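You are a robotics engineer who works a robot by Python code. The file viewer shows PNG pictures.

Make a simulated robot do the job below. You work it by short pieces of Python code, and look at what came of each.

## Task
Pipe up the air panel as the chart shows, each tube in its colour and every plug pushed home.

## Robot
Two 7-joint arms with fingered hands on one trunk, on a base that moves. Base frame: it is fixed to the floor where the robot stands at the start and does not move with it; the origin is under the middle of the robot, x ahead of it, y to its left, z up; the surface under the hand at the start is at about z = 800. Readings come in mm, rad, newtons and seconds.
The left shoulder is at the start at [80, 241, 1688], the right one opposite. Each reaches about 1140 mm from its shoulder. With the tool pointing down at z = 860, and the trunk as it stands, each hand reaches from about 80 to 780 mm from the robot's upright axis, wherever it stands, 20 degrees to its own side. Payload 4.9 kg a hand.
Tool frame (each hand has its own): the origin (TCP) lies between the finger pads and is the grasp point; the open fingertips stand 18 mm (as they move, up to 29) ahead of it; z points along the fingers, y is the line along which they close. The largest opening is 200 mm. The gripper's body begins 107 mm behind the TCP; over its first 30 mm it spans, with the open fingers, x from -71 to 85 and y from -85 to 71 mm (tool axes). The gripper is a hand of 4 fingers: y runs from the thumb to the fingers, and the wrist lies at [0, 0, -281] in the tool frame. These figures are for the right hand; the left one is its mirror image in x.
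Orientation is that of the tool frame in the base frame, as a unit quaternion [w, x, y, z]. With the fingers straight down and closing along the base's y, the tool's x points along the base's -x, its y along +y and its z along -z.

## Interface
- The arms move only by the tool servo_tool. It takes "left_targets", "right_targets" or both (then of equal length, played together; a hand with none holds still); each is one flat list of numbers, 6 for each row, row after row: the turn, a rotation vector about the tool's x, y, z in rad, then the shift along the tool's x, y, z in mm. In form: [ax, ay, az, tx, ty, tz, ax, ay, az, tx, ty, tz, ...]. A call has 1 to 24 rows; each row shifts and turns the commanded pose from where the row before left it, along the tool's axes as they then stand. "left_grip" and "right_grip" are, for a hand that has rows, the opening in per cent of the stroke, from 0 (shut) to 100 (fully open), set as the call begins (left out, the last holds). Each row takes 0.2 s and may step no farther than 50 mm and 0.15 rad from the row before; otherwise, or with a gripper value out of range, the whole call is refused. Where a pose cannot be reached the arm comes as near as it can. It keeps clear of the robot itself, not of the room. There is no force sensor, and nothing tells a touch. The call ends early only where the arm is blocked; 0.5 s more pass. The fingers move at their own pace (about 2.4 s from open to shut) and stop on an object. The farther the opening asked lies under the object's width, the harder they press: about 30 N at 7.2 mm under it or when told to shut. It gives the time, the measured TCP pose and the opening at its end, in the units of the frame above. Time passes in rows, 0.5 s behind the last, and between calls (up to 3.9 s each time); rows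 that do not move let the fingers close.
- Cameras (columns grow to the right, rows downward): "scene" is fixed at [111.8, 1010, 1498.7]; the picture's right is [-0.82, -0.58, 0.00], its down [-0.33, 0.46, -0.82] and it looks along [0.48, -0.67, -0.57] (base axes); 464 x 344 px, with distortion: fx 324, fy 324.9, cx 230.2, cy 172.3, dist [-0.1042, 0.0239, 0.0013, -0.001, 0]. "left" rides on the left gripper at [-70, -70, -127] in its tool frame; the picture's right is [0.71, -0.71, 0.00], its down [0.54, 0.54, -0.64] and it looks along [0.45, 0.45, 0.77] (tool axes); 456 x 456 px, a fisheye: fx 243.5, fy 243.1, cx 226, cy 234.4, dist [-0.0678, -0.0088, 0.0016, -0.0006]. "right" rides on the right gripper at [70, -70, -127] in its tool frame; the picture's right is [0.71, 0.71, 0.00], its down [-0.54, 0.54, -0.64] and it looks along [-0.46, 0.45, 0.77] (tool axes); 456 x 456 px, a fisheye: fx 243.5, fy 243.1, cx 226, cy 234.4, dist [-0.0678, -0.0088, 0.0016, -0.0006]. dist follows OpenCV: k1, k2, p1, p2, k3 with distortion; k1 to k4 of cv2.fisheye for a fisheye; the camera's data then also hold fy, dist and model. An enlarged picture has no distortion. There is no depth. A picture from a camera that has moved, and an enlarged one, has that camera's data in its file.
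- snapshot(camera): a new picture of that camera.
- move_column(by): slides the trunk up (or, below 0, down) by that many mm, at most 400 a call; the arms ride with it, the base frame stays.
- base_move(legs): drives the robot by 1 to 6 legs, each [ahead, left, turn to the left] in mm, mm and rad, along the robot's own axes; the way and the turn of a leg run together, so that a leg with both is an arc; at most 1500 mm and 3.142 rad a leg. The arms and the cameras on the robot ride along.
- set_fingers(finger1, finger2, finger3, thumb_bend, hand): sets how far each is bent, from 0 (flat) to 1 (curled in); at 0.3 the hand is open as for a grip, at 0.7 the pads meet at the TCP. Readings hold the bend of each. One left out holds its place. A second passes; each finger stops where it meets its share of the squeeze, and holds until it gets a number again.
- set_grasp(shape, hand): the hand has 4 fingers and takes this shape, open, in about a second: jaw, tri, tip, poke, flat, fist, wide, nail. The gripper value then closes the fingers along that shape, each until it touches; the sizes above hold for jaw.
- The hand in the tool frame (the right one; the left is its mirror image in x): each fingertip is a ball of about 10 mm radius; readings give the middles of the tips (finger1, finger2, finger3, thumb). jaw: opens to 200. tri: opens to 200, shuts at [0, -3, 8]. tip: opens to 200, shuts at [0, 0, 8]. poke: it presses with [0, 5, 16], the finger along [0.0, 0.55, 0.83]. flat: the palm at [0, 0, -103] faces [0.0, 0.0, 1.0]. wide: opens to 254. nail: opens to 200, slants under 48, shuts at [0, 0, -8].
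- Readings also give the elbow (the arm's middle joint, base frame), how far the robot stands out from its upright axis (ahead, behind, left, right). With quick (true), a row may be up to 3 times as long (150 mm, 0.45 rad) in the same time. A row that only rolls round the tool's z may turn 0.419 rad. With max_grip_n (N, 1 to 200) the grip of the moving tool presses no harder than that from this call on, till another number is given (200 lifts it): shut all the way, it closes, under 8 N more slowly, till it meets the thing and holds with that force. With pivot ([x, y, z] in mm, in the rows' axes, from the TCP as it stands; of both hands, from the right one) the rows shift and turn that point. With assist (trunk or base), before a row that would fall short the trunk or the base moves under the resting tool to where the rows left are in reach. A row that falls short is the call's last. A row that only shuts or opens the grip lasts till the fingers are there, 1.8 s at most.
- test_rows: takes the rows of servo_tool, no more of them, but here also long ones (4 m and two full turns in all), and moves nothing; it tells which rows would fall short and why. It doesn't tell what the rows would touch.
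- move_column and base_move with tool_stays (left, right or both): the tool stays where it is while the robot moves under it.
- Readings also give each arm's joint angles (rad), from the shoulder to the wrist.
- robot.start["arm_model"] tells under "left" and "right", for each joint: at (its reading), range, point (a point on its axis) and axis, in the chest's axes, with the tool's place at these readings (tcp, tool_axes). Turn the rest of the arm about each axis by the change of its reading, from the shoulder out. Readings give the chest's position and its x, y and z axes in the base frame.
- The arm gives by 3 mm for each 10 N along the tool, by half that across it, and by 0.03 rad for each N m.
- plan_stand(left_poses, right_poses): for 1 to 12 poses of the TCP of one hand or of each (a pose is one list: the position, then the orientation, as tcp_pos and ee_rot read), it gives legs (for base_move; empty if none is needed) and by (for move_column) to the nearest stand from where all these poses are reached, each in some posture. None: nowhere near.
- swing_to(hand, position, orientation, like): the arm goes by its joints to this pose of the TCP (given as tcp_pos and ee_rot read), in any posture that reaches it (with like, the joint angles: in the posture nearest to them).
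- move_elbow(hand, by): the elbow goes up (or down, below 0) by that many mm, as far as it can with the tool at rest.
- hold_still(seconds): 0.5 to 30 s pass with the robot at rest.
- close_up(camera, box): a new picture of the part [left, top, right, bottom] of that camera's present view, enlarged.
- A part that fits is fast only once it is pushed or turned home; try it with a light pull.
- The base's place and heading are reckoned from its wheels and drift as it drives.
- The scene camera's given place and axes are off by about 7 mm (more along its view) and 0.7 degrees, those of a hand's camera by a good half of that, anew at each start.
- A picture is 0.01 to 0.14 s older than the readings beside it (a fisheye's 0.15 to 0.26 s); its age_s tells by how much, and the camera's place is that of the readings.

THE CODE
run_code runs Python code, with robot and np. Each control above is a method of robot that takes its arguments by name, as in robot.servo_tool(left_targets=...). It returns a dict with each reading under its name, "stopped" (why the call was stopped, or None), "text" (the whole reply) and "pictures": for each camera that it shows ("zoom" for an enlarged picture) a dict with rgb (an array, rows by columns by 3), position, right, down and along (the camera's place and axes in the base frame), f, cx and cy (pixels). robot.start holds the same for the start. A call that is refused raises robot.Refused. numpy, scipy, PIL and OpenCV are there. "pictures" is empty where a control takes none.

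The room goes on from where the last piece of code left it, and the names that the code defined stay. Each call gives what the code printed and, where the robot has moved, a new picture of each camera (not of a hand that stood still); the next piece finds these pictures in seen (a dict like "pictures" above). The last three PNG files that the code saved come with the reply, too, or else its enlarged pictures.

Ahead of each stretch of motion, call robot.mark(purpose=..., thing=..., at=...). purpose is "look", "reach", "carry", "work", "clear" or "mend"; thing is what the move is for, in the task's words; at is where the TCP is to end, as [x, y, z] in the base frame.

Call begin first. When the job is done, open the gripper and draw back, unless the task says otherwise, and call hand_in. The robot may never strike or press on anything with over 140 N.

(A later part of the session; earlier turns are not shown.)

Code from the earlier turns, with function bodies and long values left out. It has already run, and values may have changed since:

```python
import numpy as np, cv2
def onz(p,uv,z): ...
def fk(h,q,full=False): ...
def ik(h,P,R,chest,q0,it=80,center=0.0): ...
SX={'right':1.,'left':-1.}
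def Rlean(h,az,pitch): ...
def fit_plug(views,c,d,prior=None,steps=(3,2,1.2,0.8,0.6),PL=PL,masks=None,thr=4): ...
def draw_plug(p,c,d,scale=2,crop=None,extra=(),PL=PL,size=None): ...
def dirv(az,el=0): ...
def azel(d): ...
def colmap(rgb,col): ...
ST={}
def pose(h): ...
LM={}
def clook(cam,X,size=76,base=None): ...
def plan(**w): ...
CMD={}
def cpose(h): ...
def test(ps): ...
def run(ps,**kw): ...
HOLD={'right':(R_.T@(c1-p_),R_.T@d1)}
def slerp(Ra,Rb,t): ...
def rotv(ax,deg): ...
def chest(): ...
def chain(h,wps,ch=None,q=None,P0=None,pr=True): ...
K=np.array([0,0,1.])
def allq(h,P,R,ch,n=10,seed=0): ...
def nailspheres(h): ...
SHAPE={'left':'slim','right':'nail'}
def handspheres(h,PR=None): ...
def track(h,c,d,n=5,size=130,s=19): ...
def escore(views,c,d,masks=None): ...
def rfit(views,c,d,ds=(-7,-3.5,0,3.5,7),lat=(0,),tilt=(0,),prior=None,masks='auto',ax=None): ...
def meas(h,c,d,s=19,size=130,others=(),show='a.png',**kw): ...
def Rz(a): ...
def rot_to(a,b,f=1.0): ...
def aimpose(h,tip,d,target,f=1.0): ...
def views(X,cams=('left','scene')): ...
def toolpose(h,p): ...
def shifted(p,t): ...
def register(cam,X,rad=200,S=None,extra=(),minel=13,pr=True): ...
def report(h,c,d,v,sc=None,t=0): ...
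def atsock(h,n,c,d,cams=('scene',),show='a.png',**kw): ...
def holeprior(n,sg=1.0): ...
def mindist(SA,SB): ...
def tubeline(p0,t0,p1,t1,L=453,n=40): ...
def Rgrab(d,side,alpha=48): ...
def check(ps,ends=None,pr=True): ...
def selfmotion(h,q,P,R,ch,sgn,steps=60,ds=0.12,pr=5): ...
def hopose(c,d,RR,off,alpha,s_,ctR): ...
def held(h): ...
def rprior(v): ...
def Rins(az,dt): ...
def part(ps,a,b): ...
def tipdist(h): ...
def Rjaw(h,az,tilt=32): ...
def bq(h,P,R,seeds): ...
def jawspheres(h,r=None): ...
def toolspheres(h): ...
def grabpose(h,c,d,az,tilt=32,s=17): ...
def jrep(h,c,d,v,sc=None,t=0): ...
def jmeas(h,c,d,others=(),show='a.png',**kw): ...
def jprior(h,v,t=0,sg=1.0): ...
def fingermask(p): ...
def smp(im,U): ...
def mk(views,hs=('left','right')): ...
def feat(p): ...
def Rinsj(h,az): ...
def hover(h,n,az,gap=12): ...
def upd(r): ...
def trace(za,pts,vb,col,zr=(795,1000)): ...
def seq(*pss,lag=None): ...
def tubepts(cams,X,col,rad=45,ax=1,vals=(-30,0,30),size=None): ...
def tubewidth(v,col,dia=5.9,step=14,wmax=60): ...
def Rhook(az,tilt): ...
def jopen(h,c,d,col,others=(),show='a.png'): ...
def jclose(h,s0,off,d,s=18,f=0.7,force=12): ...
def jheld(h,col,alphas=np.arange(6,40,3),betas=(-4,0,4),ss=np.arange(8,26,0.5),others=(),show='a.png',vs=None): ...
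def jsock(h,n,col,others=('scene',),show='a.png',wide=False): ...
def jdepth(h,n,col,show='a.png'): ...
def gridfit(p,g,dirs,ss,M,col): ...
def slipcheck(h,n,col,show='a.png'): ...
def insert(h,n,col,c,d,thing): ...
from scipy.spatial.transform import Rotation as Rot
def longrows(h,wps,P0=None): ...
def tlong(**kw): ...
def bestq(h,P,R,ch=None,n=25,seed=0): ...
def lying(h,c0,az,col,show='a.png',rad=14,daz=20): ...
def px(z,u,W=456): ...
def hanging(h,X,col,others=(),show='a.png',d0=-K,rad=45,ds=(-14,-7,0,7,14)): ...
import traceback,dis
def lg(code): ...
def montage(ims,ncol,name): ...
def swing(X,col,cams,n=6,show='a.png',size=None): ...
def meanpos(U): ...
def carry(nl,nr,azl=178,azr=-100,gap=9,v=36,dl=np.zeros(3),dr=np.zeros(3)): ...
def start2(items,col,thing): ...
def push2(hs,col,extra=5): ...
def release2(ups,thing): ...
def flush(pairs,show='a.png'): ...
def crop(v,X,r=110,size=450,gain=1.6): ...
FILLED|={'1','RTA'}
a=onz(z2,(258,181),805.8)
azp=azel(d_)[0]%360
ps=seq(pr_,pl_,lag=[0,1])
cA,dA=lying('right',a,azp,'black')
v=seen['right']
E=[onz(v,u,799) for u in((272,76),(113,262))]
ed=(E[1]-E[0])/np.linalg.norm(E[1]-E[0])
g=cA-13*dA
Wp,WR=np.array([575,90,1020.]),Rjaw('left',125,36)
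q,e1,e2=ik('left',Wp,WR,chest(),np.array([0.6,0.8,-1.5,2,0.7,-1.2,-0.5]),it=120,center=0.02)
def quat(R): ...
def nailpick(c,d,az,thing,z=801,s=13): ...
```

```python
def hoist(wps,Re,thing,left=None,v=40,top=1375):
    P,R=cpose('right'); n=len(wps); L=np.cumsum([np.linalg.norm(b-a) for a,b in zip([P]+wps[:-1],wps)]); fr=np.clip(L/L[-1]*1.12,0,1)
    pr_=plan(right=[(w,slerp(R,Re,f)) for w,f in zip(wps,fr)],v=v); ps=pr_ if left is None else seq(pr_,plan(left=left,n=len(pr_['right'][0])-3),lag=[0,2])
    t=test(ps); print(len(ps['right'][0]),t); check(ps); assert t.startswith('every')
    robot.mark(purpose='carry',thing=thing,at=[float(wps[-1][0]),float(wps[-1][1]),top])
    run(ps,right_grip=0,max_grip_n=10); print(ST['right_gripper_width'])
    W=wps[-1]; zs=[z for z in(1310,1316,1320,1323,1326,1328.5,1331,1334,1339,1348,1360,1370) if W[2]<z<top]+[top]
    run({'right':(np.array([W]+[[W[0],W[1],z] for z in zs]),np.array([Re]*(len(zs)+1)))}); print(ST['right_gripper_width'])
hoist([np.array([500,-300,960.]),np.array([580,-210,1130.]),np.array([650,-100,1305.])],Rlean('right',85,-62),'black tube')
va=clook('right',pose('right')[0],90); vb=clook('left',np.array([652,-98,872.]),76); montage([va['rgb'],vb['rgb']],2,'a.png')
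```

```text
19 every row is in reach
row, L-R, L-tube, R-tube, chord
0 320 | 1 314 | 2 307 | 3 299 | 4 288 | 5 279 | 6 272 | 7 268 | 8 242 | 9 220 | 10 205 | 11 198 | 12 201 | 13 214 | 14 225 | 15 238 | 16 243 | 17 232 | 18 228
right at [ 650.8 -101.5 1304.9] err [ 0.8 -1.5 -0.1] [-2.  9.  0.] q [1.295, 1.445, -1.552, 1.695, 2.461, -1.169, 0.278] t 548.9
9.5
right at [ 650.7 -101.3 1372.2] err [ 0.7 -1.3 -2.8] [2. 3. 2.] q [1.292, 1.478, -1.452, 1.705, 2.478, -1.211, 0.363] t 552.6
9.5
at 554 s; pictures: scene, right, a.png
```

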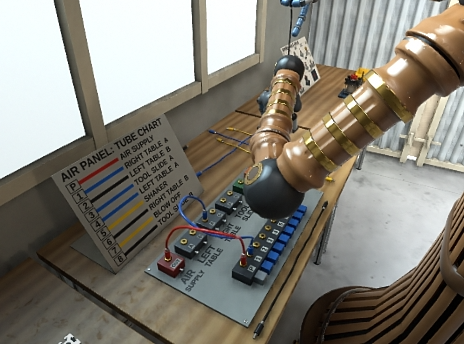

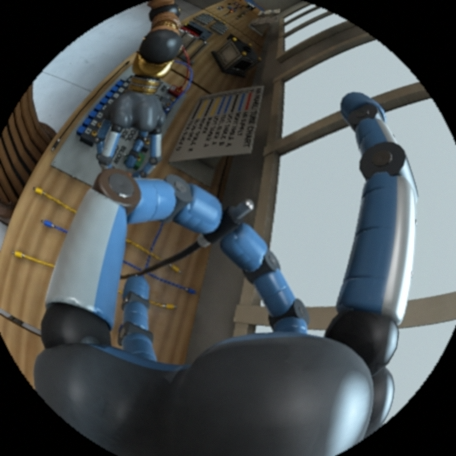

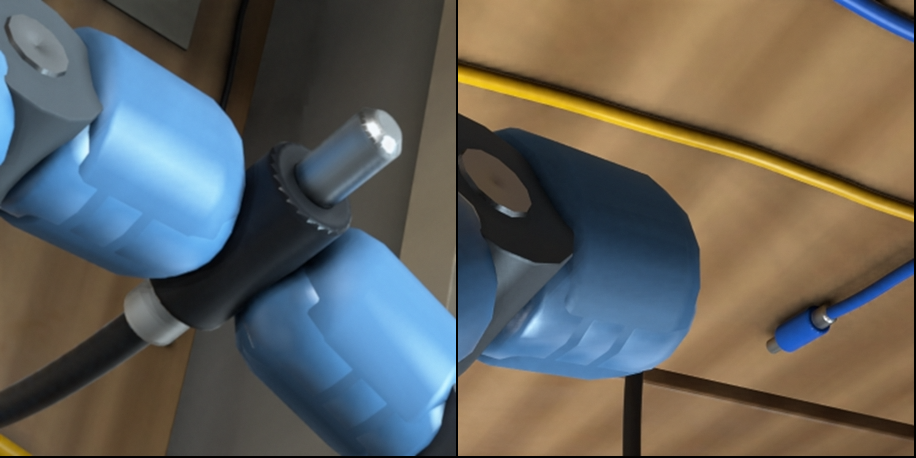

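```python
def pregrab(h,c,az,col,thing,back=65,up=8,via=(),v=32,**kw):
    G,Rg,e=grabpose(h,np.array(c,float),-K,az,s=20)
    ps=plan(**{h:list(via)+[(G+back*e+[0,0,up],Rg)]},v=v); t=test(ps); assert t.startswith('every'),t
    robot.mark(purpose='reach',thing=thing,at=G.tolist()); run(ps,**kw)
    return hanging(h,np.array(c)+13*K,col)
cB,dB,m=pregrab('left',[649,-122,857],122,'black','lower plug of the black tube')
```

```text
left at [612.  -65.  890.6] err [-0.3 -1.7 -1.2] [-1.  2.  3.] q [0.188, 0.726, -1.461, 1.491, 0.574, -1.038, -0.51] t 557.0
Traceback (most recent call last):
  File "code246", line 6, in <module>
    cB,dB,m=pregrab('left',[649,-122,857],122,'black','lower plug of the black tube')
            ~~~~~~~^^^^^^^^^^^^^^^^^^^^^^^^^^^^^^^^^^^^^^^^^^^^^^^^^^^^^^^^^^^^^^^^^^
  File "code246", line 5, in pregrab
    return hanging(h,np.array(c)+13*K,col)
  File "code218", line 4, in hanging
    o=vs[0]['position']; w=ray(vs[0],u); t=((X-o)[:2]@w[:2])/(w[:2]@w[:2]); m=o+t*w
                           ~~~^^^^^^^^^
IndexError: too many indices for array: array is 0-dimensional, but 1 were indexed
at 557 s; pictures: scene, left, 1800_zoom.png
```

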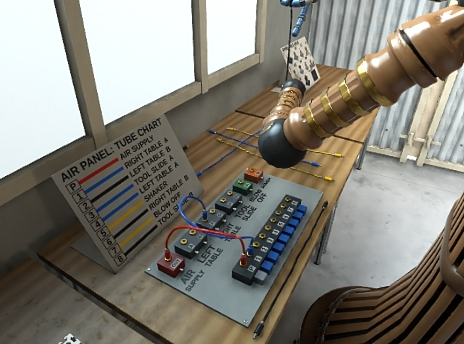

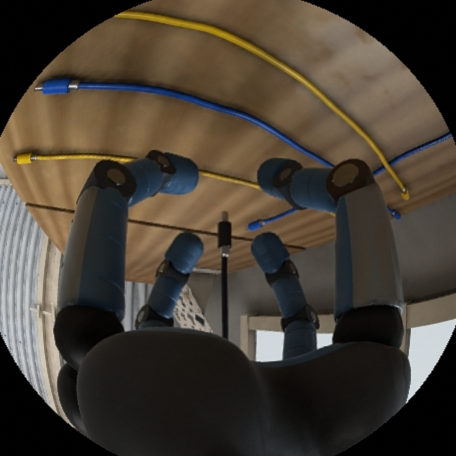

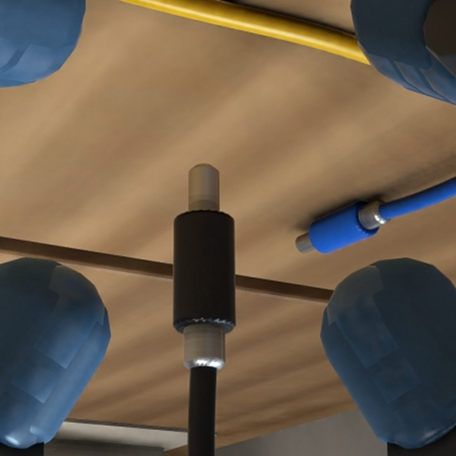

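```python
v=clook('left',np.array([649,-122,870.]),110); im=v['rgb']; print([im[y,x].tolist() for x,y in((205,270),(185,240),(225,300),(40,380),(400,330),(420,30),(100,262),(300,150))])
cm=colmap(im,'black'); print(cm[270,205],cm.min(),cm.max(), colmap(im,'blue').min(),colmap(im,'blue').max())
print([im2[y,x].tolist() for im2,(x,y) in((va['rgb'],(250,240)),(va['rgb'],(280,270)),(va['rgb'],(230,215)))])
dis.dis(colmap)
```

```text
[[27, 20, 16], [35, 28, 23], [20, 17, 14], [37, 54, 70], [29, 39, 48], [35, 29, 23], [146, 119, 91], [153, 123, 87]]
-1.0 -1.0 1.0 -1.0 1.0
[[23, 27, 33], [28, 36, 43], [98, 164, 224]]
  4           RESUME                   0

  5           LOAD_FAST                0 (rgb)
              LOAD_ATTR                1 (astype + NULL|self)
              LOAD_GLOBAL              2 (np)
              LOAD_ATTR                4 (float32)
              CALL                     1
              STORE_FAST_LOAD_FAST    34 (I, I)
              LOAD_CONST               1 ((Ellipsis, 0))
              BINARY_SUBSCR
              LOAD_FAST                2 (I)
              LOAD_CONST               2 ((Ellipsis, 1))
              BINARY_SUBSCR
              LOAD_FAST                2 (I)
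              LOAD_CONST               3 ((Ellipsis, 2))
              BINARY_SUBSCR
              STORE_FAST_STORE_FAST   84 (B_, G_)
              STORE_FAST_LOAD_FAST    50 (R_, I)
              LOAD_ATTR                7 (sum + NULL|self)
              LOAD_CONST               4 (-1)
              CALL                     1
              LOAD_CONST               5 (20)
              BINARY_OP                0 (+)
              STORE_FAST               6 (t)

  6           LOAD_FAST                1 (col)
              LOAD_CONST               6 ('red')
              COMPARE_OP              88 (bool(==))
              POP_JUMP_IF_FALSE       14 (to L1)
              LOAD_FAST_LOAD_FAST     52 (R_, G_)
              BINARY_OP               10 (-)
              LOAD_FAST                6 (t)
              BINARY_OP               11 (/)
              LOAD_CONST               7 (0.22)
              BINARY_OP               10 (-)
              LOAD_CONST               8 (0.08)
              BINARY_OP               11 (/)
              STORE_FAST               7 (m)
              JUMP_FORWARD            98 (to L4)

  7   L1:     LOAD_FAST                1 (col)
              LOAD_CONST               9 ('blue')
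              COMPARE_OP              88 (bool(==))
              POP_JUMP_IF_FALSE       14 (to L2)
              LOAD_FAST_LOAD_FAST     84 (B_, G_)
              BINARY_OP               10 (-)
              LOAD_FAST                6 (t)
              BINARY_OP               11 (/)
              LOAD_CONST              10 (0.13)
              BINARY_OP               10 (-)
              LOAD_CONST              11 (0.04)
              BINARY_OP               11 (/)
              STORE_FAST               7 (m)
              JUMP_FORWARD            78 (to L4)

  8   L2:     LOAD_FAST                1 (col)
              LOAD_CONST              12 ('yellow')
              COMPARE_OP              88 (bool(==))
              POP_JUMP_IF_FALSE       14 (to L3)
              LOAD_FAST_LOAD_FAST     69 (G_, B_)
              BINARY_OP               10 (-)
              LOAD_FAST                6 (t)
              BINARY_OP               11 (/)
              LOAD_CONST              13 (0.23)
              BINARY_OP               10 (-)
              LOAD_CONST              11 (0.04)
              BINARY_OP               11 (/)
              STORE_FAST               7 (m)
              JUMP_FORWARD            58 (to L4)

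  9   L3:     LOAD_GLOBAL              2 (np)
              LOAD_ATTR                9 (minimum + NULL|self)
              LOAD_CONST              14 (200)
              LOAD_FAST                6 (t)
              BINARY_OP               10 (-)
              LOAD_CONST              15 (40)
              BINARY_OP               11 (/)
              LOAD_CONST              16 (0.07)
              LOAD_GLOBAL              2 (np)
              LOAD_ATTR               11 (abs + NULL|self)
              LOAD_FAST_LOAD_FAST     53 (R_, B_)
              BINARY_OP               10 (-)
              CALL                     1
              LOAD_FAST                6 (t)
              BINARY_OP               11 (/)
              BINARY_OP               10 (-)
              LOAD_CONST              17 (0.03)
              BINARY_OP               11 (/)
              CALL                     2
              STORE_FAST               7 (m)

 10   L4:     LOAD_GLOBAL              2 (np)
              LOAD_ATTR               13 (clip + NULL|self)
              LOAD_FAST                7 (m)
              LOAD_CONST               4 (-1)
              LOAD_CONST              18 (1)
              CALL                     3
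              RETURN_VALUE
at 557 s; pictures: 1803_zoom.png
```

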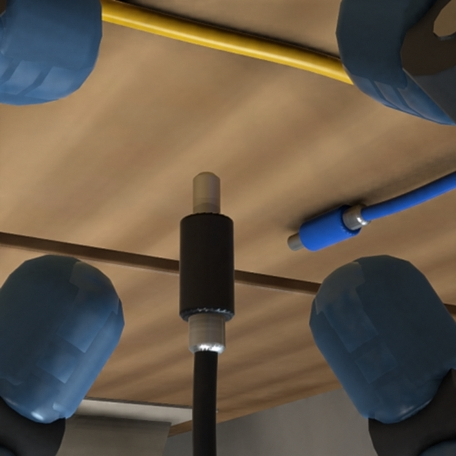

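```python
_colmap=colmap
def colmap(rgb,col):
    if col!='black': return _colmap(rgb,col)
    I=rgb.astype(np.float32); t=I.sum(-1)+20
    return np.clip(np.minimum((135-t)/25,(0.085-(I[...,2]-I[...,0])/t)/0.025),-1,1)
cB,dB,m=hanging('left',[649,-122,870],'black',show='b.png')
def goin(h,c,az,col):
    G,Rg,e=grabpose(h,np.array(c,float),-K,az,s=20); G=G-(pose(h)[0]-cpose(h)[0])
    run(plan(**{h:[(G+25*e,Rg),(G,Rg)]},v=17))
    return jopen(h,np.array(c,float),-K,col)
if np.linalg.norm(cB-[649,-122,857])<15: cB,dB,s0,off=goin('left',cB,122,'black')
```

```text
guess [ 644.7 -124.7  876.8] fit [ 652.7 -137.9  860.5] (141.7, -88.1) 16.9
at 557 s; pictures: b.png
```

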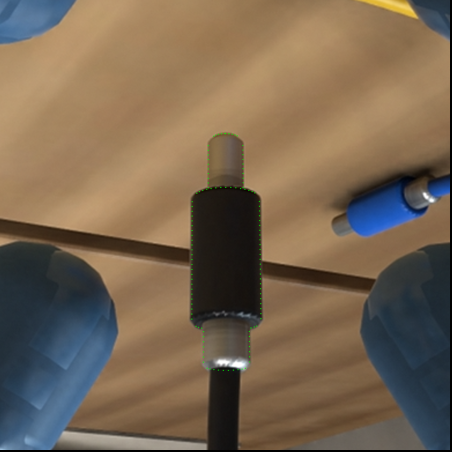

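```python
cB,dB,s0,off=goin('left',cB,122,'black')
```

```text
left at [ 650.3 -133.5  889.4] err [-0.4 -0.9  0.9] [-3.  2.  3.] q [-0.058, 0.829, -1.358, 1.22, 0.665, -0.935, -0.515] t 559.7
left plug [ 652.2 -135.   860.9] (-113.4, -89.2) 17.0 | tool [-7.8 -9.7 24.5] [-0.37 -0.36  0.85] alpha 31.5 toward -136 | s 19.3 xy [-0.6 -2.7]
   s 20.5 offset(tool) [-0.1 -2.3 -1. ]
at 560 s; pictures: scene, left, a.png
```

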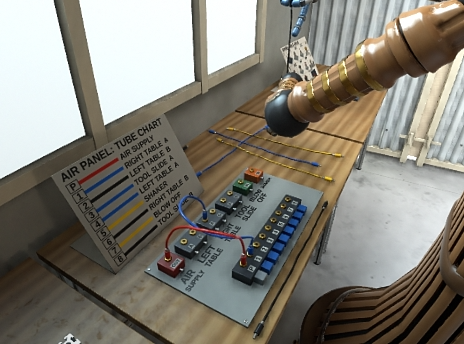

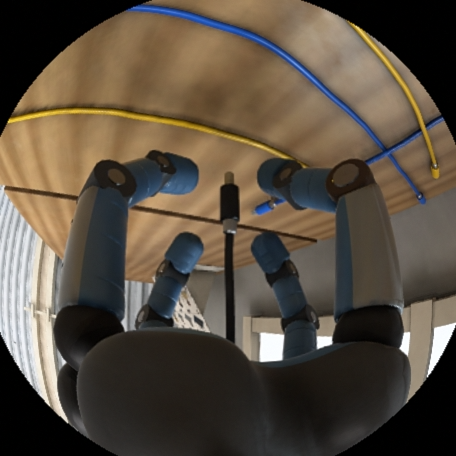

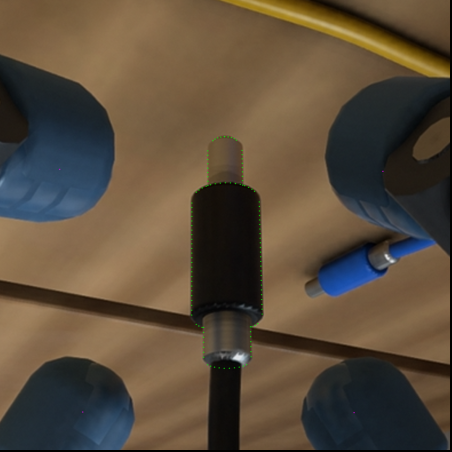

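```python
jclose('left',s0,off,dB,s=19.5)
cB,dB=jheld('left','black',alphas=np.arange(6,36,3),show='b.png')
def seesaw(thing,top=np.array([620,150,1220.]),end=np.array([685,30,945.])):
    Pr,Rr=cpose('right'); Pl,Rl=cpose('left'); Rr2=Rjaw('right',-100,28)
    mr=(Pr+end)/2+[25,-95,0]
    pr_=plan(right=[(mr,slerp(Rr,Rr2,0.5)),(end,Rr2)],v=36,wr=0.148); n=len(pr_['right'][0])-1
    ml=0.3*Pl+0.7*top; ml[2]=1020
    pl_=plan(left=[(ml,Rjaw('left',130,38)),(top,Rjaw('left',132,48))],n=n-2)
    ps=seq(pr_,pl_,lag=[0,2]); t=test(ps); print(n,t); check(ps); D=[int(np.linalg.norm(a-b)) for a,b in zip(ps['left'][0],ps['right'][0])]; print(D)
    assert t.startswith('every') and max(D[1:])<=D[0]+1
    return ps
ps=seesaw('black tube')
```

```text
left at [ 650.8 -131.4  888.7] err [-0.1 -0.6  1.2] [-3.  3.  5.] q [-0.051, 0.826, -1.36, 1.223, 0.661, -0.937, -0.515] t 560.6
left at [ 650.7 -131.5  888.7] err [-0.2 -0.7  1.2] [-3.  2.  3.] q [-0.051, 0.826, -1.36, 1.225, 0.661, -0.937, -0.515] t 561.8
[[-13.6, -0.6, 7.7], [0.6, 14.4, 7.0], [14.2, -0.6, 7.8], [-0.9, -14.0, 6.8]] 12.6
[(1322, 4, 15.4), (1266, 18, 18.3), (1265, 17, 18.3), (1257, 17, 18.3), (1246, 17, 18.3)]
left plug [ 656.4 -140.6  867.2] (-54.5, -61.3) 1322 | tool [-0.2 -1.4 22.7] [-0.02 -0.06  1.  ] alpha 3.7 toward -109 | s 14.7 xy [ 0.1 -0.5]
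18 every row is in reach
row, L-R, L-tube, R-tube, chord
0 166 | 1 167 | 2 172 | 3 179 | 4 186 | 5 190 | 6 182 | 7 167 | 8 145 | 9 139 | 10 129 | 11 128 | 12 146 | 13 136 | 14 124 | 15 126 | 16 140 | 17 146 | 18 153
[488, 474, 448, 416, 380, 346, 315, 287, 263, 244, 229, 215, 206, 205, 213, 231, 260, 290, 307]
at 562 s; pictures: scene, left, b.png
```

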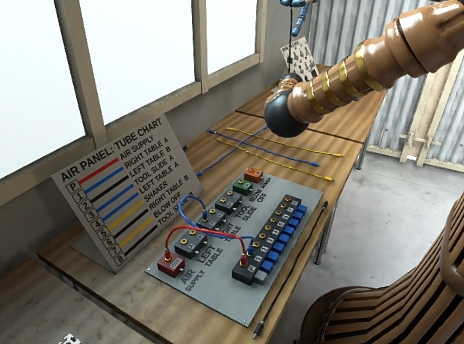

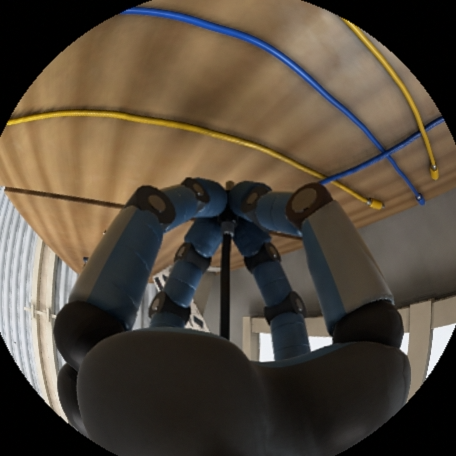

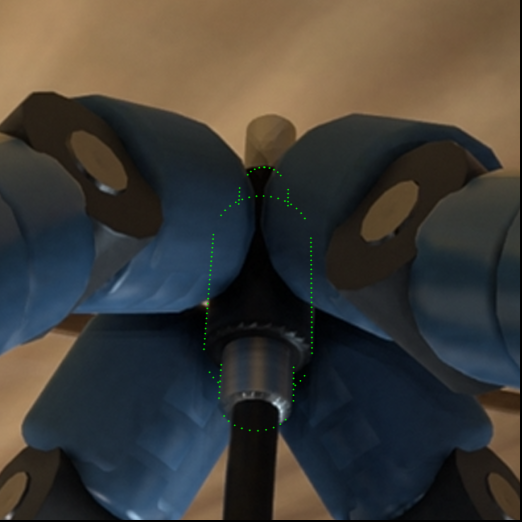

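```python
def jheld(h,col,alphas=np.arange(3,34,3),betas=(-4,0,4),ss=np.arange(16,22.1,0.5),others=(),show='a.png',vs=None,srange=(16.3,22.5)):
    p_,R_=pose(h); vs=vs or views(p_+12*R_[:,2],(h,)+tuple(others)); p_,R_=toolpose(h,vs[0]); M=mk(vs[:1]); pr=jprior(h,vs[0],sg=0.35)
    e1=np.array([SX[h],-1,0])/2**.5; e2=np.cross(K,e1); g=p_+R_@np.array(ST[h+'_fingertips']).mean(0)
    D=lambda a,b: R_@((e1*np.sin(np.radians(a))+K*np.cos(np.radians(a)))*np.cos(np.radians(b))+e2*np.sin(np.radians(b)))
    res=[]
    for lat in(-1.2,0,1.2): res+=gridfit(vs[0],g+lat*R_@e2,[D(a,b) for a in alphas for b in betas],ss,M[0],col)
    res.sort(key=lambda t:-t[0]); out=[]; st=[]
    for sc,c,d in res:
        if all(np.linalg.norm(c-c2)+15*np.linalg.norm(d-d2)>1.2 for c2,d2 in st): st.append((c,d))
        if len(st)>=8: break
    for c,d in st:
        c,d,q=fit_plug(vs[:1],c,d,prior=pr,steps=(1.3,1,0.7,0.5),masks=M); s_=float((c-g)@d)
        out.append((gridfit(vs[0],c-15*d,[d],np.array([15.]),M[0],col)[0][0]-(0 if srange[0]<s_<srange[1] else 400),c,d))
    out.sort(key=lambda t:-t[0]); print([(int(sc),round(float(np.degrees(np.arccos(min(1,d@R_[:,2]))))),round(float((c-g)@d),1)) for sc,c,d in out])
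    sc,c,d=out[0]; HOLD[h]=jrep(h,c,d,vs[0],int(sc))
    if show: montage([draw_plug(v,c,d,3,30,size=420) for v in vs],3,show)
    return c,d
cB,dB=jheld('left','black',show='b.png')
robot.mark(purpose='carry',thing='black tube',at=[620,150,1220])
run(ps); print(ST['right_gripper_width'],ST['left_gripper_width'])
va=clook('right',pose('right')[0],130); vb=clook('scene',np.array([690,70,1000.]),130); montage([va['rgb'],vb['rgb']],2,'a.png')
```

```text
[(1309, 18, 18.3), (1308, 18, 18.4), (1284, 18, 18.3), (1275, 17, 18.3), (1262, 17, 18.2), (1107, 16, 18.1), (932, 4, 15.4), (925, 4, 15.4)]
left plug [ 655.  -138.   863.1] (-49.7, -75.8) 1309 | tool [-3.3 -4.9 24.7] [-0.19 -0.24  0.95] alpha 17.9 toward -128 | s 17.5 xy [ 0.  -0.6]
right at [682.8  30.8 941.8] err [-2.2  0.8 -3.2] [ 2.  4. -0.] q [0.941, 1.077, -1.747, 1.592, 1.408, -1.054, -1.562] t 566.6
left at [ 620.4  150.4 1220. ] err [0.4 0.4 0. ] [-1.  1. -3.] q [0.766, 0.831, -1.358, 2.288, 0.731, -1.388, -0.421] t 566.6
9.1 12.7
at 568 s; pictures: scene, right, left, b.png, a.png
```

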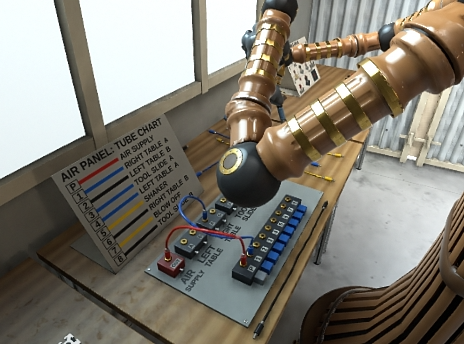

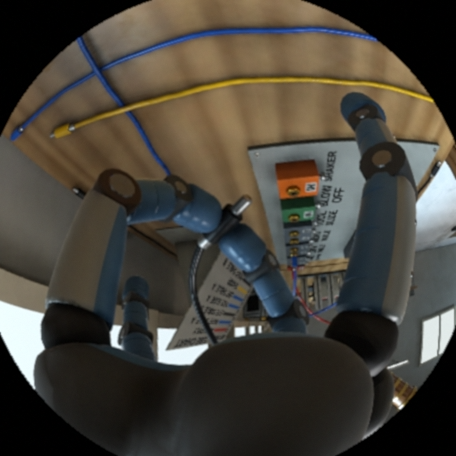

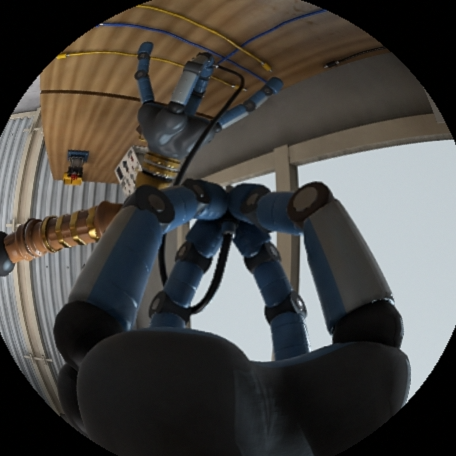

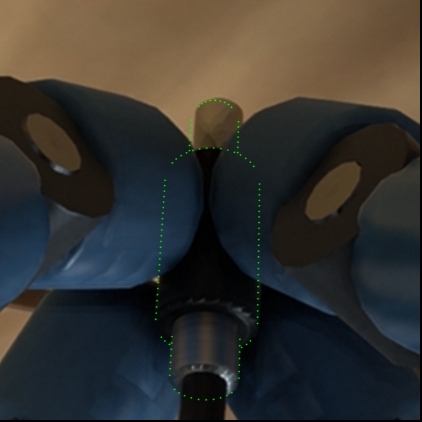

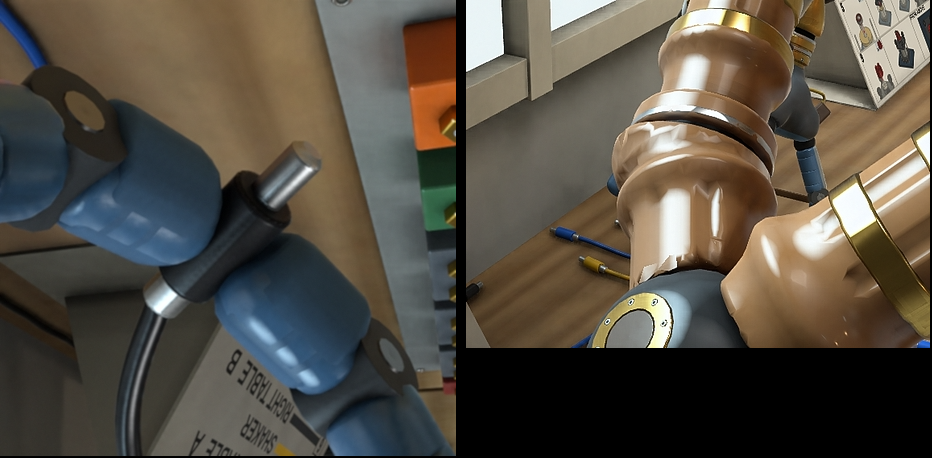

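```python
def letgo(thing,back=95):
    Pr,Rr=cpose('right'); e=dirv(-100); Rg=Rjaw('right',-100,32)
    robot.mark(purpose='clear',thing=thing,at=(Pr+back*e).tolist())
    run(seq(plan(right=[(Pr+back*e+[0,0,-8],Rg)],v=22),lag=[2]),right_grip=22)
    upd(robot.set_grasp(shape='jaw',hand='right')); SHAPE['right']='jaw'
letgo('black tube plug')
U=swing(np.array([650,60,860.]),'black',('right','left'),n=3)
```

```text
right at [669.6 -62.8 933.6] err [ 1.1  0.8 -3.4] [ 6.  7. -2.] q [1.122, 1.052, -1.751, 1.555, 1.531, -1.075, -1.815] t 572.0
right [[594, 68, 887], [694, 74, 908], [629, 68, 878]]
left [[640, 17, 884], [589, 27, 862]]
at 576 s; pictures: scene, right, a.png
```

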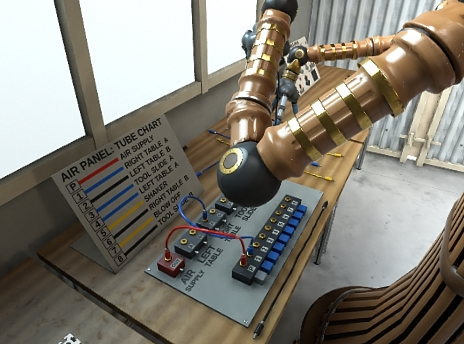

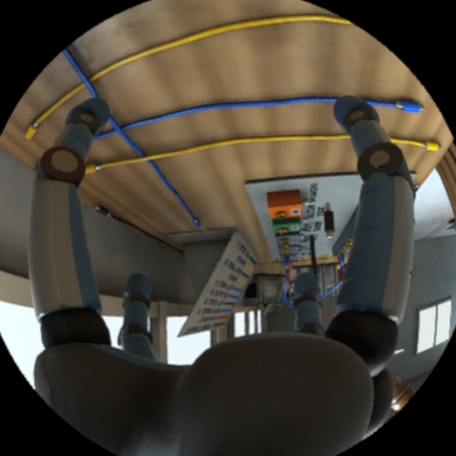

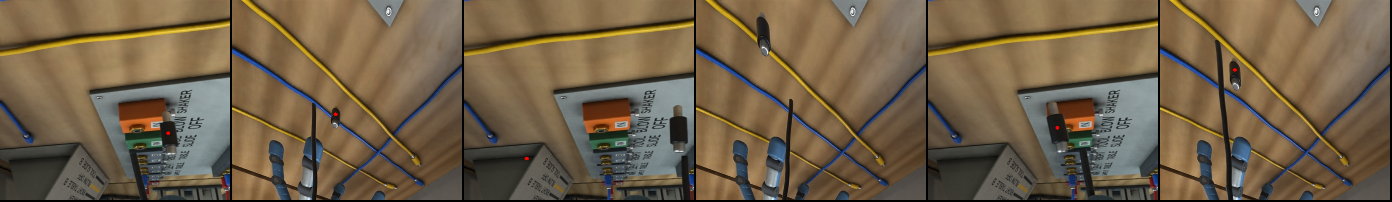

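```python
def idle(n):
    for i in range(n): robot.snapshot(camera='scene')
idle(50)
U=swing(np.array([600,50,875.]),'black',('right','left'),n=6); m=meanpos(U); print(m.round(1))
```

```text
right [[591, 54, 888], [591, 54, 888], [591, 54, 888], [591, 54, 888], [591, 54, 888], [591, 54, 888]]
left [[592, 42, 878], [592, 42, 878], [592, 42, 878], [592, 42, 878], [592, 42, 878], [592, 42, 878]]
[590.6  49.4 889.2]
at 595 s; pictures: a.png
```

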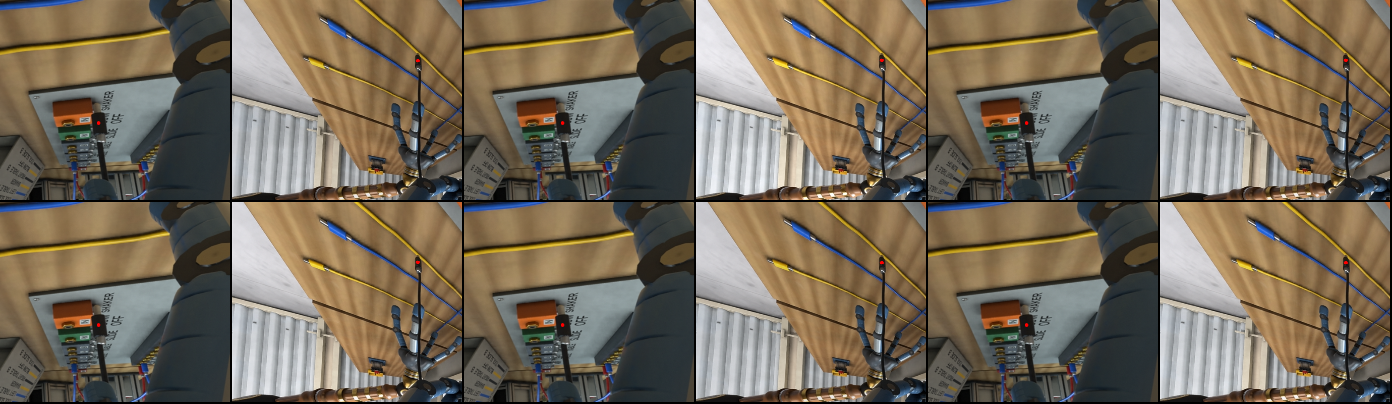

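```python
def grab2(m,col,thing,az=-100):
    c=m-13*K; G,Rg,e=grabpose('right',c,-K,az,s=20); G=G-(pose('right')[0]-cpose('right')[0])*[0.7,0.7,0.5]
    p1=plan(right=[(G+100*e+[0,0,6],Rg)],n=7); P1=p1['right']
    ps=plan(right=[(G+100*e+[0,0,6],Rg),(G+45*e,Rg),(G,Rg)],n=14); print(test(ps)); print(ps['right'][0].round().astype(int).tolist())
    robot.mark(purpose='reach',thing=thing,at=G.tolist()); return ps
ps=grab2(m,'black','hanging plug of the black tube')
```

```text
every row is in reach
[[669, -64, 937], [654, -63, 934], [630, -63, 929], [610, -62, 924], [593, -60, 920], [581, -59, 916], [574, -56, 913], [572, -53, 910], [574, -42, 908], [577, -24, 906], [580, -5, 905], [583, 11, 905], [586, 26, 905], [588, 38, 905], [589, 45, 905]]
at 595 s; pictures: scene
```

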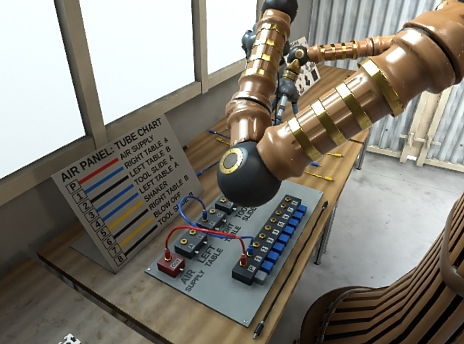

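```python
run(ps,right_grip=31)
cA,dA,s0,off=jopen('right',m-13*K,-K,'black')
```

```text
right at [588.7  46.  902.3] err [-0.5  1.3 -2.3] [3. 5. 4.] q [1.159, 0.958, -1.895, 1.789, 1.274, -1.002, -1.538] t 597.9
right plug [589.8  49.2 878. ] (-92.4, -81.5) 21.4 | tool [ 7.2 -7.2 22.7] [ 0.44 -0.48  0.76] alpha 40.4 toward -47 | s 19.3 xy [-1.3  2. ]
   s 17.8 offset(tool) [-0.6  1.3  1.2]
at 598 s; pictures: scene, right, a.png
```

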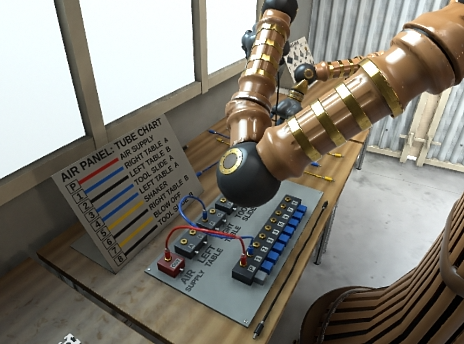

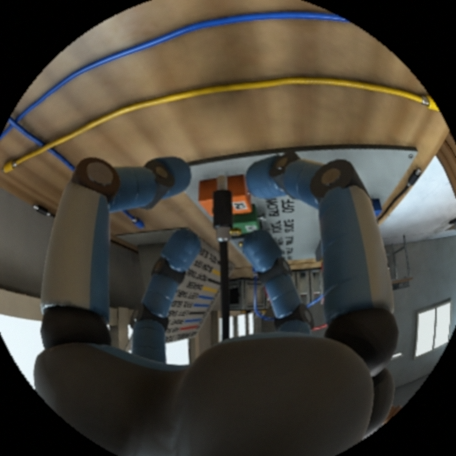

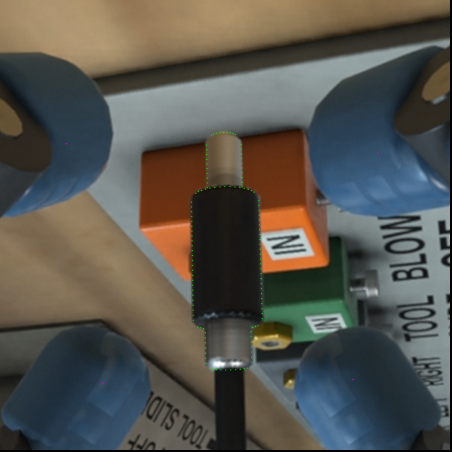

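```python
va=clook('right',np.array([520,560,950.]),130); vb=clook('scene',np.array([520,560,930.]),150)
jclose('right',s0,off,dA,s=19.5)
cA,dA=jheld('right','black',show=None); cB,dB=jheld('left','black',show=None)
vr=views(pose('right')[0]+12*pose('right')[1][:,2],('right',))[0]; vl=views(pose('left')[0]+12*pose('left')[1][:,2],('left',))[0]
montage([draw_plug(vr,cA,dA,3,30,size=400),draw_plug(vl,cB,dB,3,30,size=400)],2,'b.png'); montage([va['rgb'],vb['rgb']],2,'a.png')
```

```text
right at [589.7  45.5 903.6] err [ 0.6 -0.7 -2.5] [3. 5. 4.] q [1.157, 0.96, -1.892, 1.792, 1.272, -1.004, -1.534] t 598.5
right at [589.7  45.4 903.6] err [ 0.6 -0.8 -2.5] [3. 5. 4.] q [1.157, 0.96, -1.892, 1.792, 1.272, -1.004, -1.534] t 599.8
[[15.6, -0.2, 9.0], [0.1, 15.0, 8.5], [-14.6, 0.4, 7.8], [0.0, -16.2, 8.5]] 10.4
[(1782, 26, 17.7), (1779, 26, 17.7), (1768, 26, 17.6), (1579, 33, 17.4), (1538, 34, 17.1), (1414, 33, 17.2), (1368, 2, 17.0), (1332, 33, 17.3)]
right plug [591.8  52.6 879.7] (76.8, -83.9) 1782 | tool [ 5.3 -6.2 24.3] [ 0.3  -0.32  0.9 ] alpha 26.0 toward -46 | s 18.1 xy [-0.2 -0.5]
[(1316, 10, 16.8), (1315, 10, 16.8), (1309, 10, 16.8), (1308, 10, 16.8), (1304, 10, 16.8), (1299, 10, 16.8), (860, 10, 16.8), (840, 5, 16.6)]
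left plug [ 631.   139.3 1202.2] (-45.7, -51.8) 1316 | tool [-1.2 -3.5 23.5] [-0.1  -0.14  0.99] alpha 9.9 toward -126 | s 15.8 xy [ 0.3 -1.3]
at 600 s; pictures: scene, right, b.png, a.png
```

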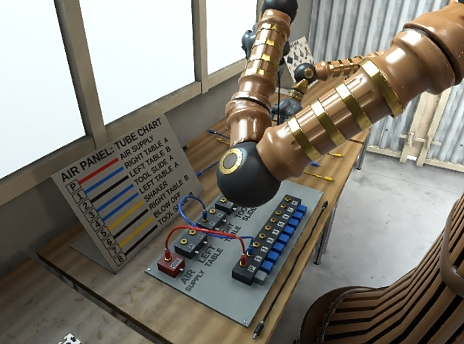

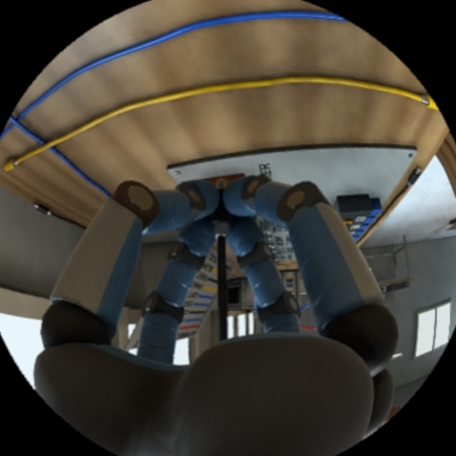

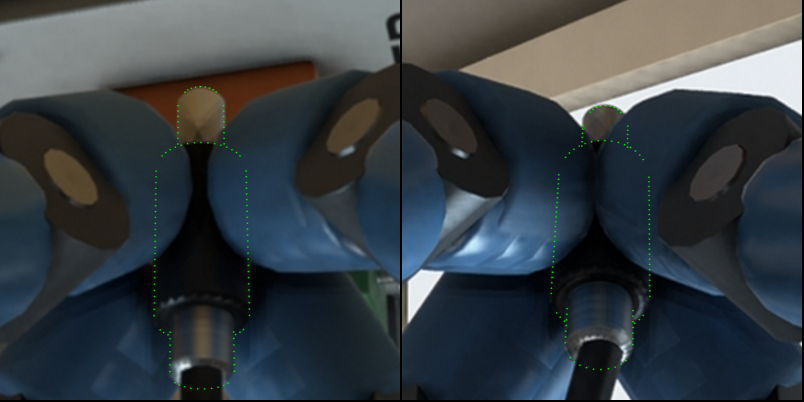

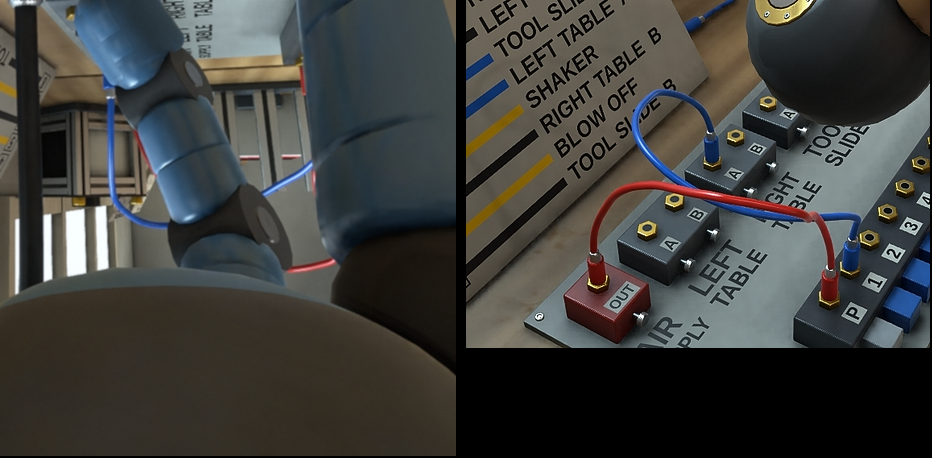

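```python
pts=[(707-466,118),(695-466,101),(678-466,92),(660-466,92),(645-466,103),(636-466,125),(641-466,150),(657-466,172),(680-466,187),(715-466,203),(750-466,213),(790-466,216),(830-466,214),(853-466,218)]
BL=trace(vb,pts,va,'blue',zr=(870,1080))
print(); print(va['position'].round())
```

```text
[588. 469. 894.] 0.9 | [590. 483. 923.] 0.8 | [557. 540. 986.] 0.9 | [574. 545. 981.] 0.9 | [591. 546. 962.] 0.9 | [554. 595. 989.] 0.8 | [594. 554. 912.] 0.9 | [591. 539. 876.] 1.0 | [546. 558. 897.] -0.5 | [527. 534. 870.] -1.0 | [442. 593. 957.] 0.4 | [423. 568. 944.] 0.3 | [ 369.  597. 1003.] -0.0 | [356. 587. 998.] -0.8 | 
[ 562. -102.  959.]
at 600 s; pictures: none, as the robot has not moved
```

```python
def plugclear(h,PR,skip=()):
    S=handspheres(h,PR); Q=np.array([np.r_[LM[n]+z*K,r] for n in FILLED if n not in skip for z,r in((4,7),(13,7),(22,7),(31,4.5))])
    D=np.linalg.norm(S[:,None,:3]-Q[None,:,:3],axis=-1)-S[:,None,3]-Q[None,:,3]; return round(float(D.min()),1)
for az in(-90,-95,-100,-105,-110):
    P_,R_=hover('right','LTB',az,-13); print(az,plugclear('right',(P_,R_)),round(float((handspheres('right',(P_,R_))[:,2]-handspheres('right',(P_,R_))[:,3]).min()),1),end=' | ')
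for az in(165,175,185):
    print(az,plugclear('left',hover('left','2',az,-13)),end=' | ')
def carry2(nl,nr,wr_,azl=182,azr=-100,gap=9,v=36,ml=None,lag=1):
    Pl,Rl=cpose('left'); Pr,Rr=cpose('right'); Hl,RHl=hover('left',nl,azl,gap); Hr,RHr=hover('right',nr,azr,gap)
    if ml is None: ml=0.45*Pl+0.55*Hl; ml[2]=1085; ml[0]=max(ml[0],490)
    pl_=plan(left=[(ml,slerp(Rl,RHl,0.45)),(Hl+[8,-14,85],slerp(Rl,RHl,0.85)),(Hl+[0,0,25],RHl),(Hl,RHl)],v=v)
    W=[(np.array(w,float) if w[2]>500 else Hr+w) for w in wr_]
    pr_=plan(right=[(w,slerp(Rr,RHr,min(1,(i+1)/max(1,len(W)-1)))) for i,w in enumerate(W)]+[(Hr,RHr)],v=v)
    n=max(len(pl_['left'][0]),len(pr_['right'][0])+lag)-1
    pl_=plan(left=[(ml,slerp(Rl,RHl,0.45)),(Hl+[8,-14,85],slerp(Rl,RHl,0.85)),(Hl+[0,0,25],RHl),(Hl,RHl)],n=n)
    ps=seq(pl_,pr_,lag=[0,lag]); print(n,test(ps)); check(ps); print([int(np.linalg.norm(a-b)) for a,b in zip(ps['left'][0],ps['right'][0])]); return ps,Hl,Hr
print()
ps,Hl,Hr=carry2('2','LTB',[(600,150,975),(580,380,1040),(-24,-15,130),(-24,0,60),(-6,0,20)]); print(Hl.round(),Hr.round())
```

```text
-90 15.0 847.1 | -95 10.7 847.1 | -100 5.9 847.1 | -105 1.2 847.1 | -110 -3.1 847.1 | 165 1.7 | 175 6.2 | 185 6.1 | 
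20 every row is in reach
row, L-R, L-tube, R-tube, chord
0 185 | 1 185 | 2 165 | 3 131 | 4 102 | 5 76 | 6 55 | 7 33 | 8 13 | 9 6 | 10 8 | 11 14 | 12 20 | 13 29 | 14 33 | 15 33 | 16 39 | 17 41 | 18 45 | 19 56 | 20 60
[332, 327, 302, 265, 230, 200, 172, 147, 125, 109, 103, 106, 116, 127, 139, 151, 158, 160, 167, 179, 183]
[406. 466. 890.] [577. 529. 892.]
at 600 s; pictures: scene
```

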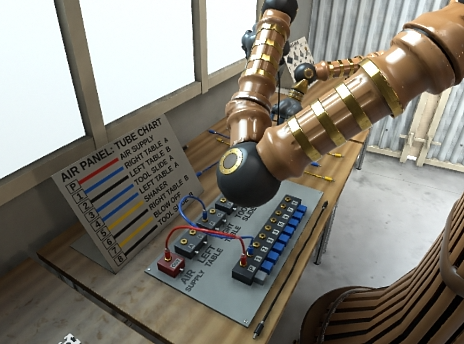

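```python
ps,Hl,Hr=carry2('2','LTB',[(620,130,965),(615,360,1035),(-20,-15,130),(-22,0,60),(-6,0,20)],azr=-95,ml=np.array([455,340,1065.]),lag=3)
```

```text
23 left hand would fall short: row 11 (row 11: joint 4 at its end (1 is at the shoulder); short by 12.0 mm and 0.017 rad; another posture of the arm reaches the last pose; with assist the robot looks for a place from which the rows are in reach)
row, L-R, L-tube, R-tube, chord
0 185 | 1 184 | 2 182 | 3 183 | 4 168 | 5 142 | 6 122 | 7 106 | 8 92 | 9 79 | 10 70 | 11 69 | 12 70 | 13 73 | 14 74 | 15 69 | 16 63 | 17 55 | 18 49 | 19 50 | 20 48 | 21 52 | 22 63 | 23 67
[332, 327, 321, 316, 297, 269, 244, 223, 203, 186, 173, 166, 164, 166, 170, 168, 162, 159, 160, 163, 163, 169, 179, 183]
at 600 s; pictures: scene
```

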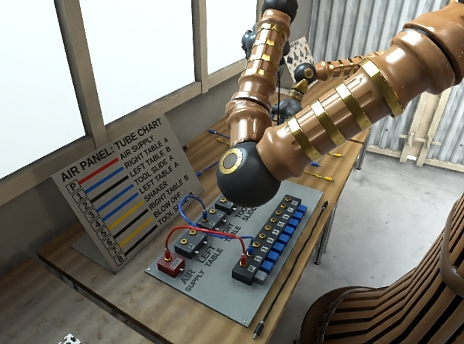

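```python
ps,Hl,Hr=carry2('2','LTB',[(620,130,965),(615,360,1035),(-20,-15,130),(-22,0,60),(-6,0,20)],azr=-95,ml=np.array([470,320,1025.]),lag=3)
```

```text
23 every row is in reach
row, L-R, L-tube, R-tube, chord
0 185 | 1 179 | 2 168 | 3 163 | 4 142 | 5 111 | 6 90 | 7 68 | 8 50 | 9 41 | 10 42 | 11 45 | 12 49 | 13 57 | 14 66 | 15 68 | 16 61 | 17 51 | 18 48 | 19 50 | 20 49 | 21 52 | 22 63 | 23 67
[332, 322, 305, 292, 265, 230, 200, 176, 155, 140, 133, 134, 141, 151, 162, 164, 162, 160, 161, 163, 163, 169, 179, 183]
at 600 s; pictures: scene
```

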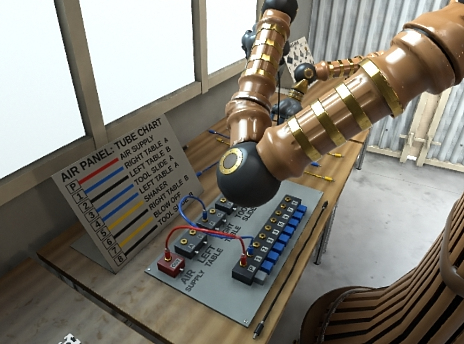

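```python
robot.mark(purpose='carry',thing='black tube to port 2 and left table B',at=Hl.tolist())
run(ps)
def jsock(h,n,col,wide=False):
    t=register(h,LM[n]); vs=views(LM[n]+[0,0,20],(h,)); ct,dt=HOLD[h]; a0=np.degrees(np.arccos(dt[2])); s0=(ct[2]-8)/dt[2]
    c,d=jheld(h,col,alphas=a0+np.arange(-12 if wide else -8,7,2),ss=s0+np.arange(-3,3.1,0.5),vs=vs,show=None,srange=(s0-2.5,s0+3.5)); c=c-t
    print('tip-hole',(c+13*d-LM[n]).round(1),azel(d)); return c,d,draw_plug(shifted(vs[0],t),c,d,3,34,size=450,extra=[LM[n]])
cA,dA,iA=jsock('right','LTB','black'); cB,dB,iB=jsock('left','2','black'); montage([iB,iA],2,'a.png')
```

```text
left at [404.7 465.4 889. ] err [-0.9 -0.4 -1. ] [-2.  3. -1.] q [1.611, 0.955, -2.281, 2.286, 0.541, -1.428, 0.182] t 605.7
right at [575.9 533.3 892.5] err [-1.6  4.   0.8] [1. 1. 6.] q [-0.089, 0.977, -1.538, 1.199, 1.096, -0.941, -0.981] t 605.7
reg right [3.4 1.6 0.5] sd [0.1 0.3 0.3] [('2', 0.2), ('LTB', 0.0), ('RTB', 0.0)]
[(868, 18, 17.7), (866, 18, 17.7), (836, 29, 21.2), (790, 29, 21.2), (783, 29, 21.2), (782, 29, 21.2), (727, 19, 17.7), (597, 29, 21.3)]
right plug [577.3 538.7 868.2] (97.5, -81.4) 868 | tool [ 4.4 -4.7 23.9] [ 0.23 -0.2   0.95] alpha 17.7 toward -41 | s 16.7 xy [ 0.6 -1.4]
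tip-hole [-4.4  6.4 10.6] (97.5, -81.4)
reg left [2.3 0.8 0. ] sd [1.2 1.4 1.3] [('6', 0.1), ('7', 0.2)]
[(1551, 19, 18.6), (1513, 19, 18.5), (1277, 8, 17.3), (1276, 8, 17.4), (1232, 14, 18.2), (1230, 14, 18.2), (1185, 8, 17.3), (1118, 14, 18.2)]
left plug [404.5 466.3 863.2] (-174.4, -80.8) 1551 | tool [-3.5 -5.6 24.6] [-0.22 -0.24  0.95] alpha 18.8 toward -132 | s 17.5 xy [ 0.2 -1.4]
tip-hole [-6.2 -1.4  6.2] (-174.4, -80.8)
at 606 s; pictures: scene, right, left, a.png
```

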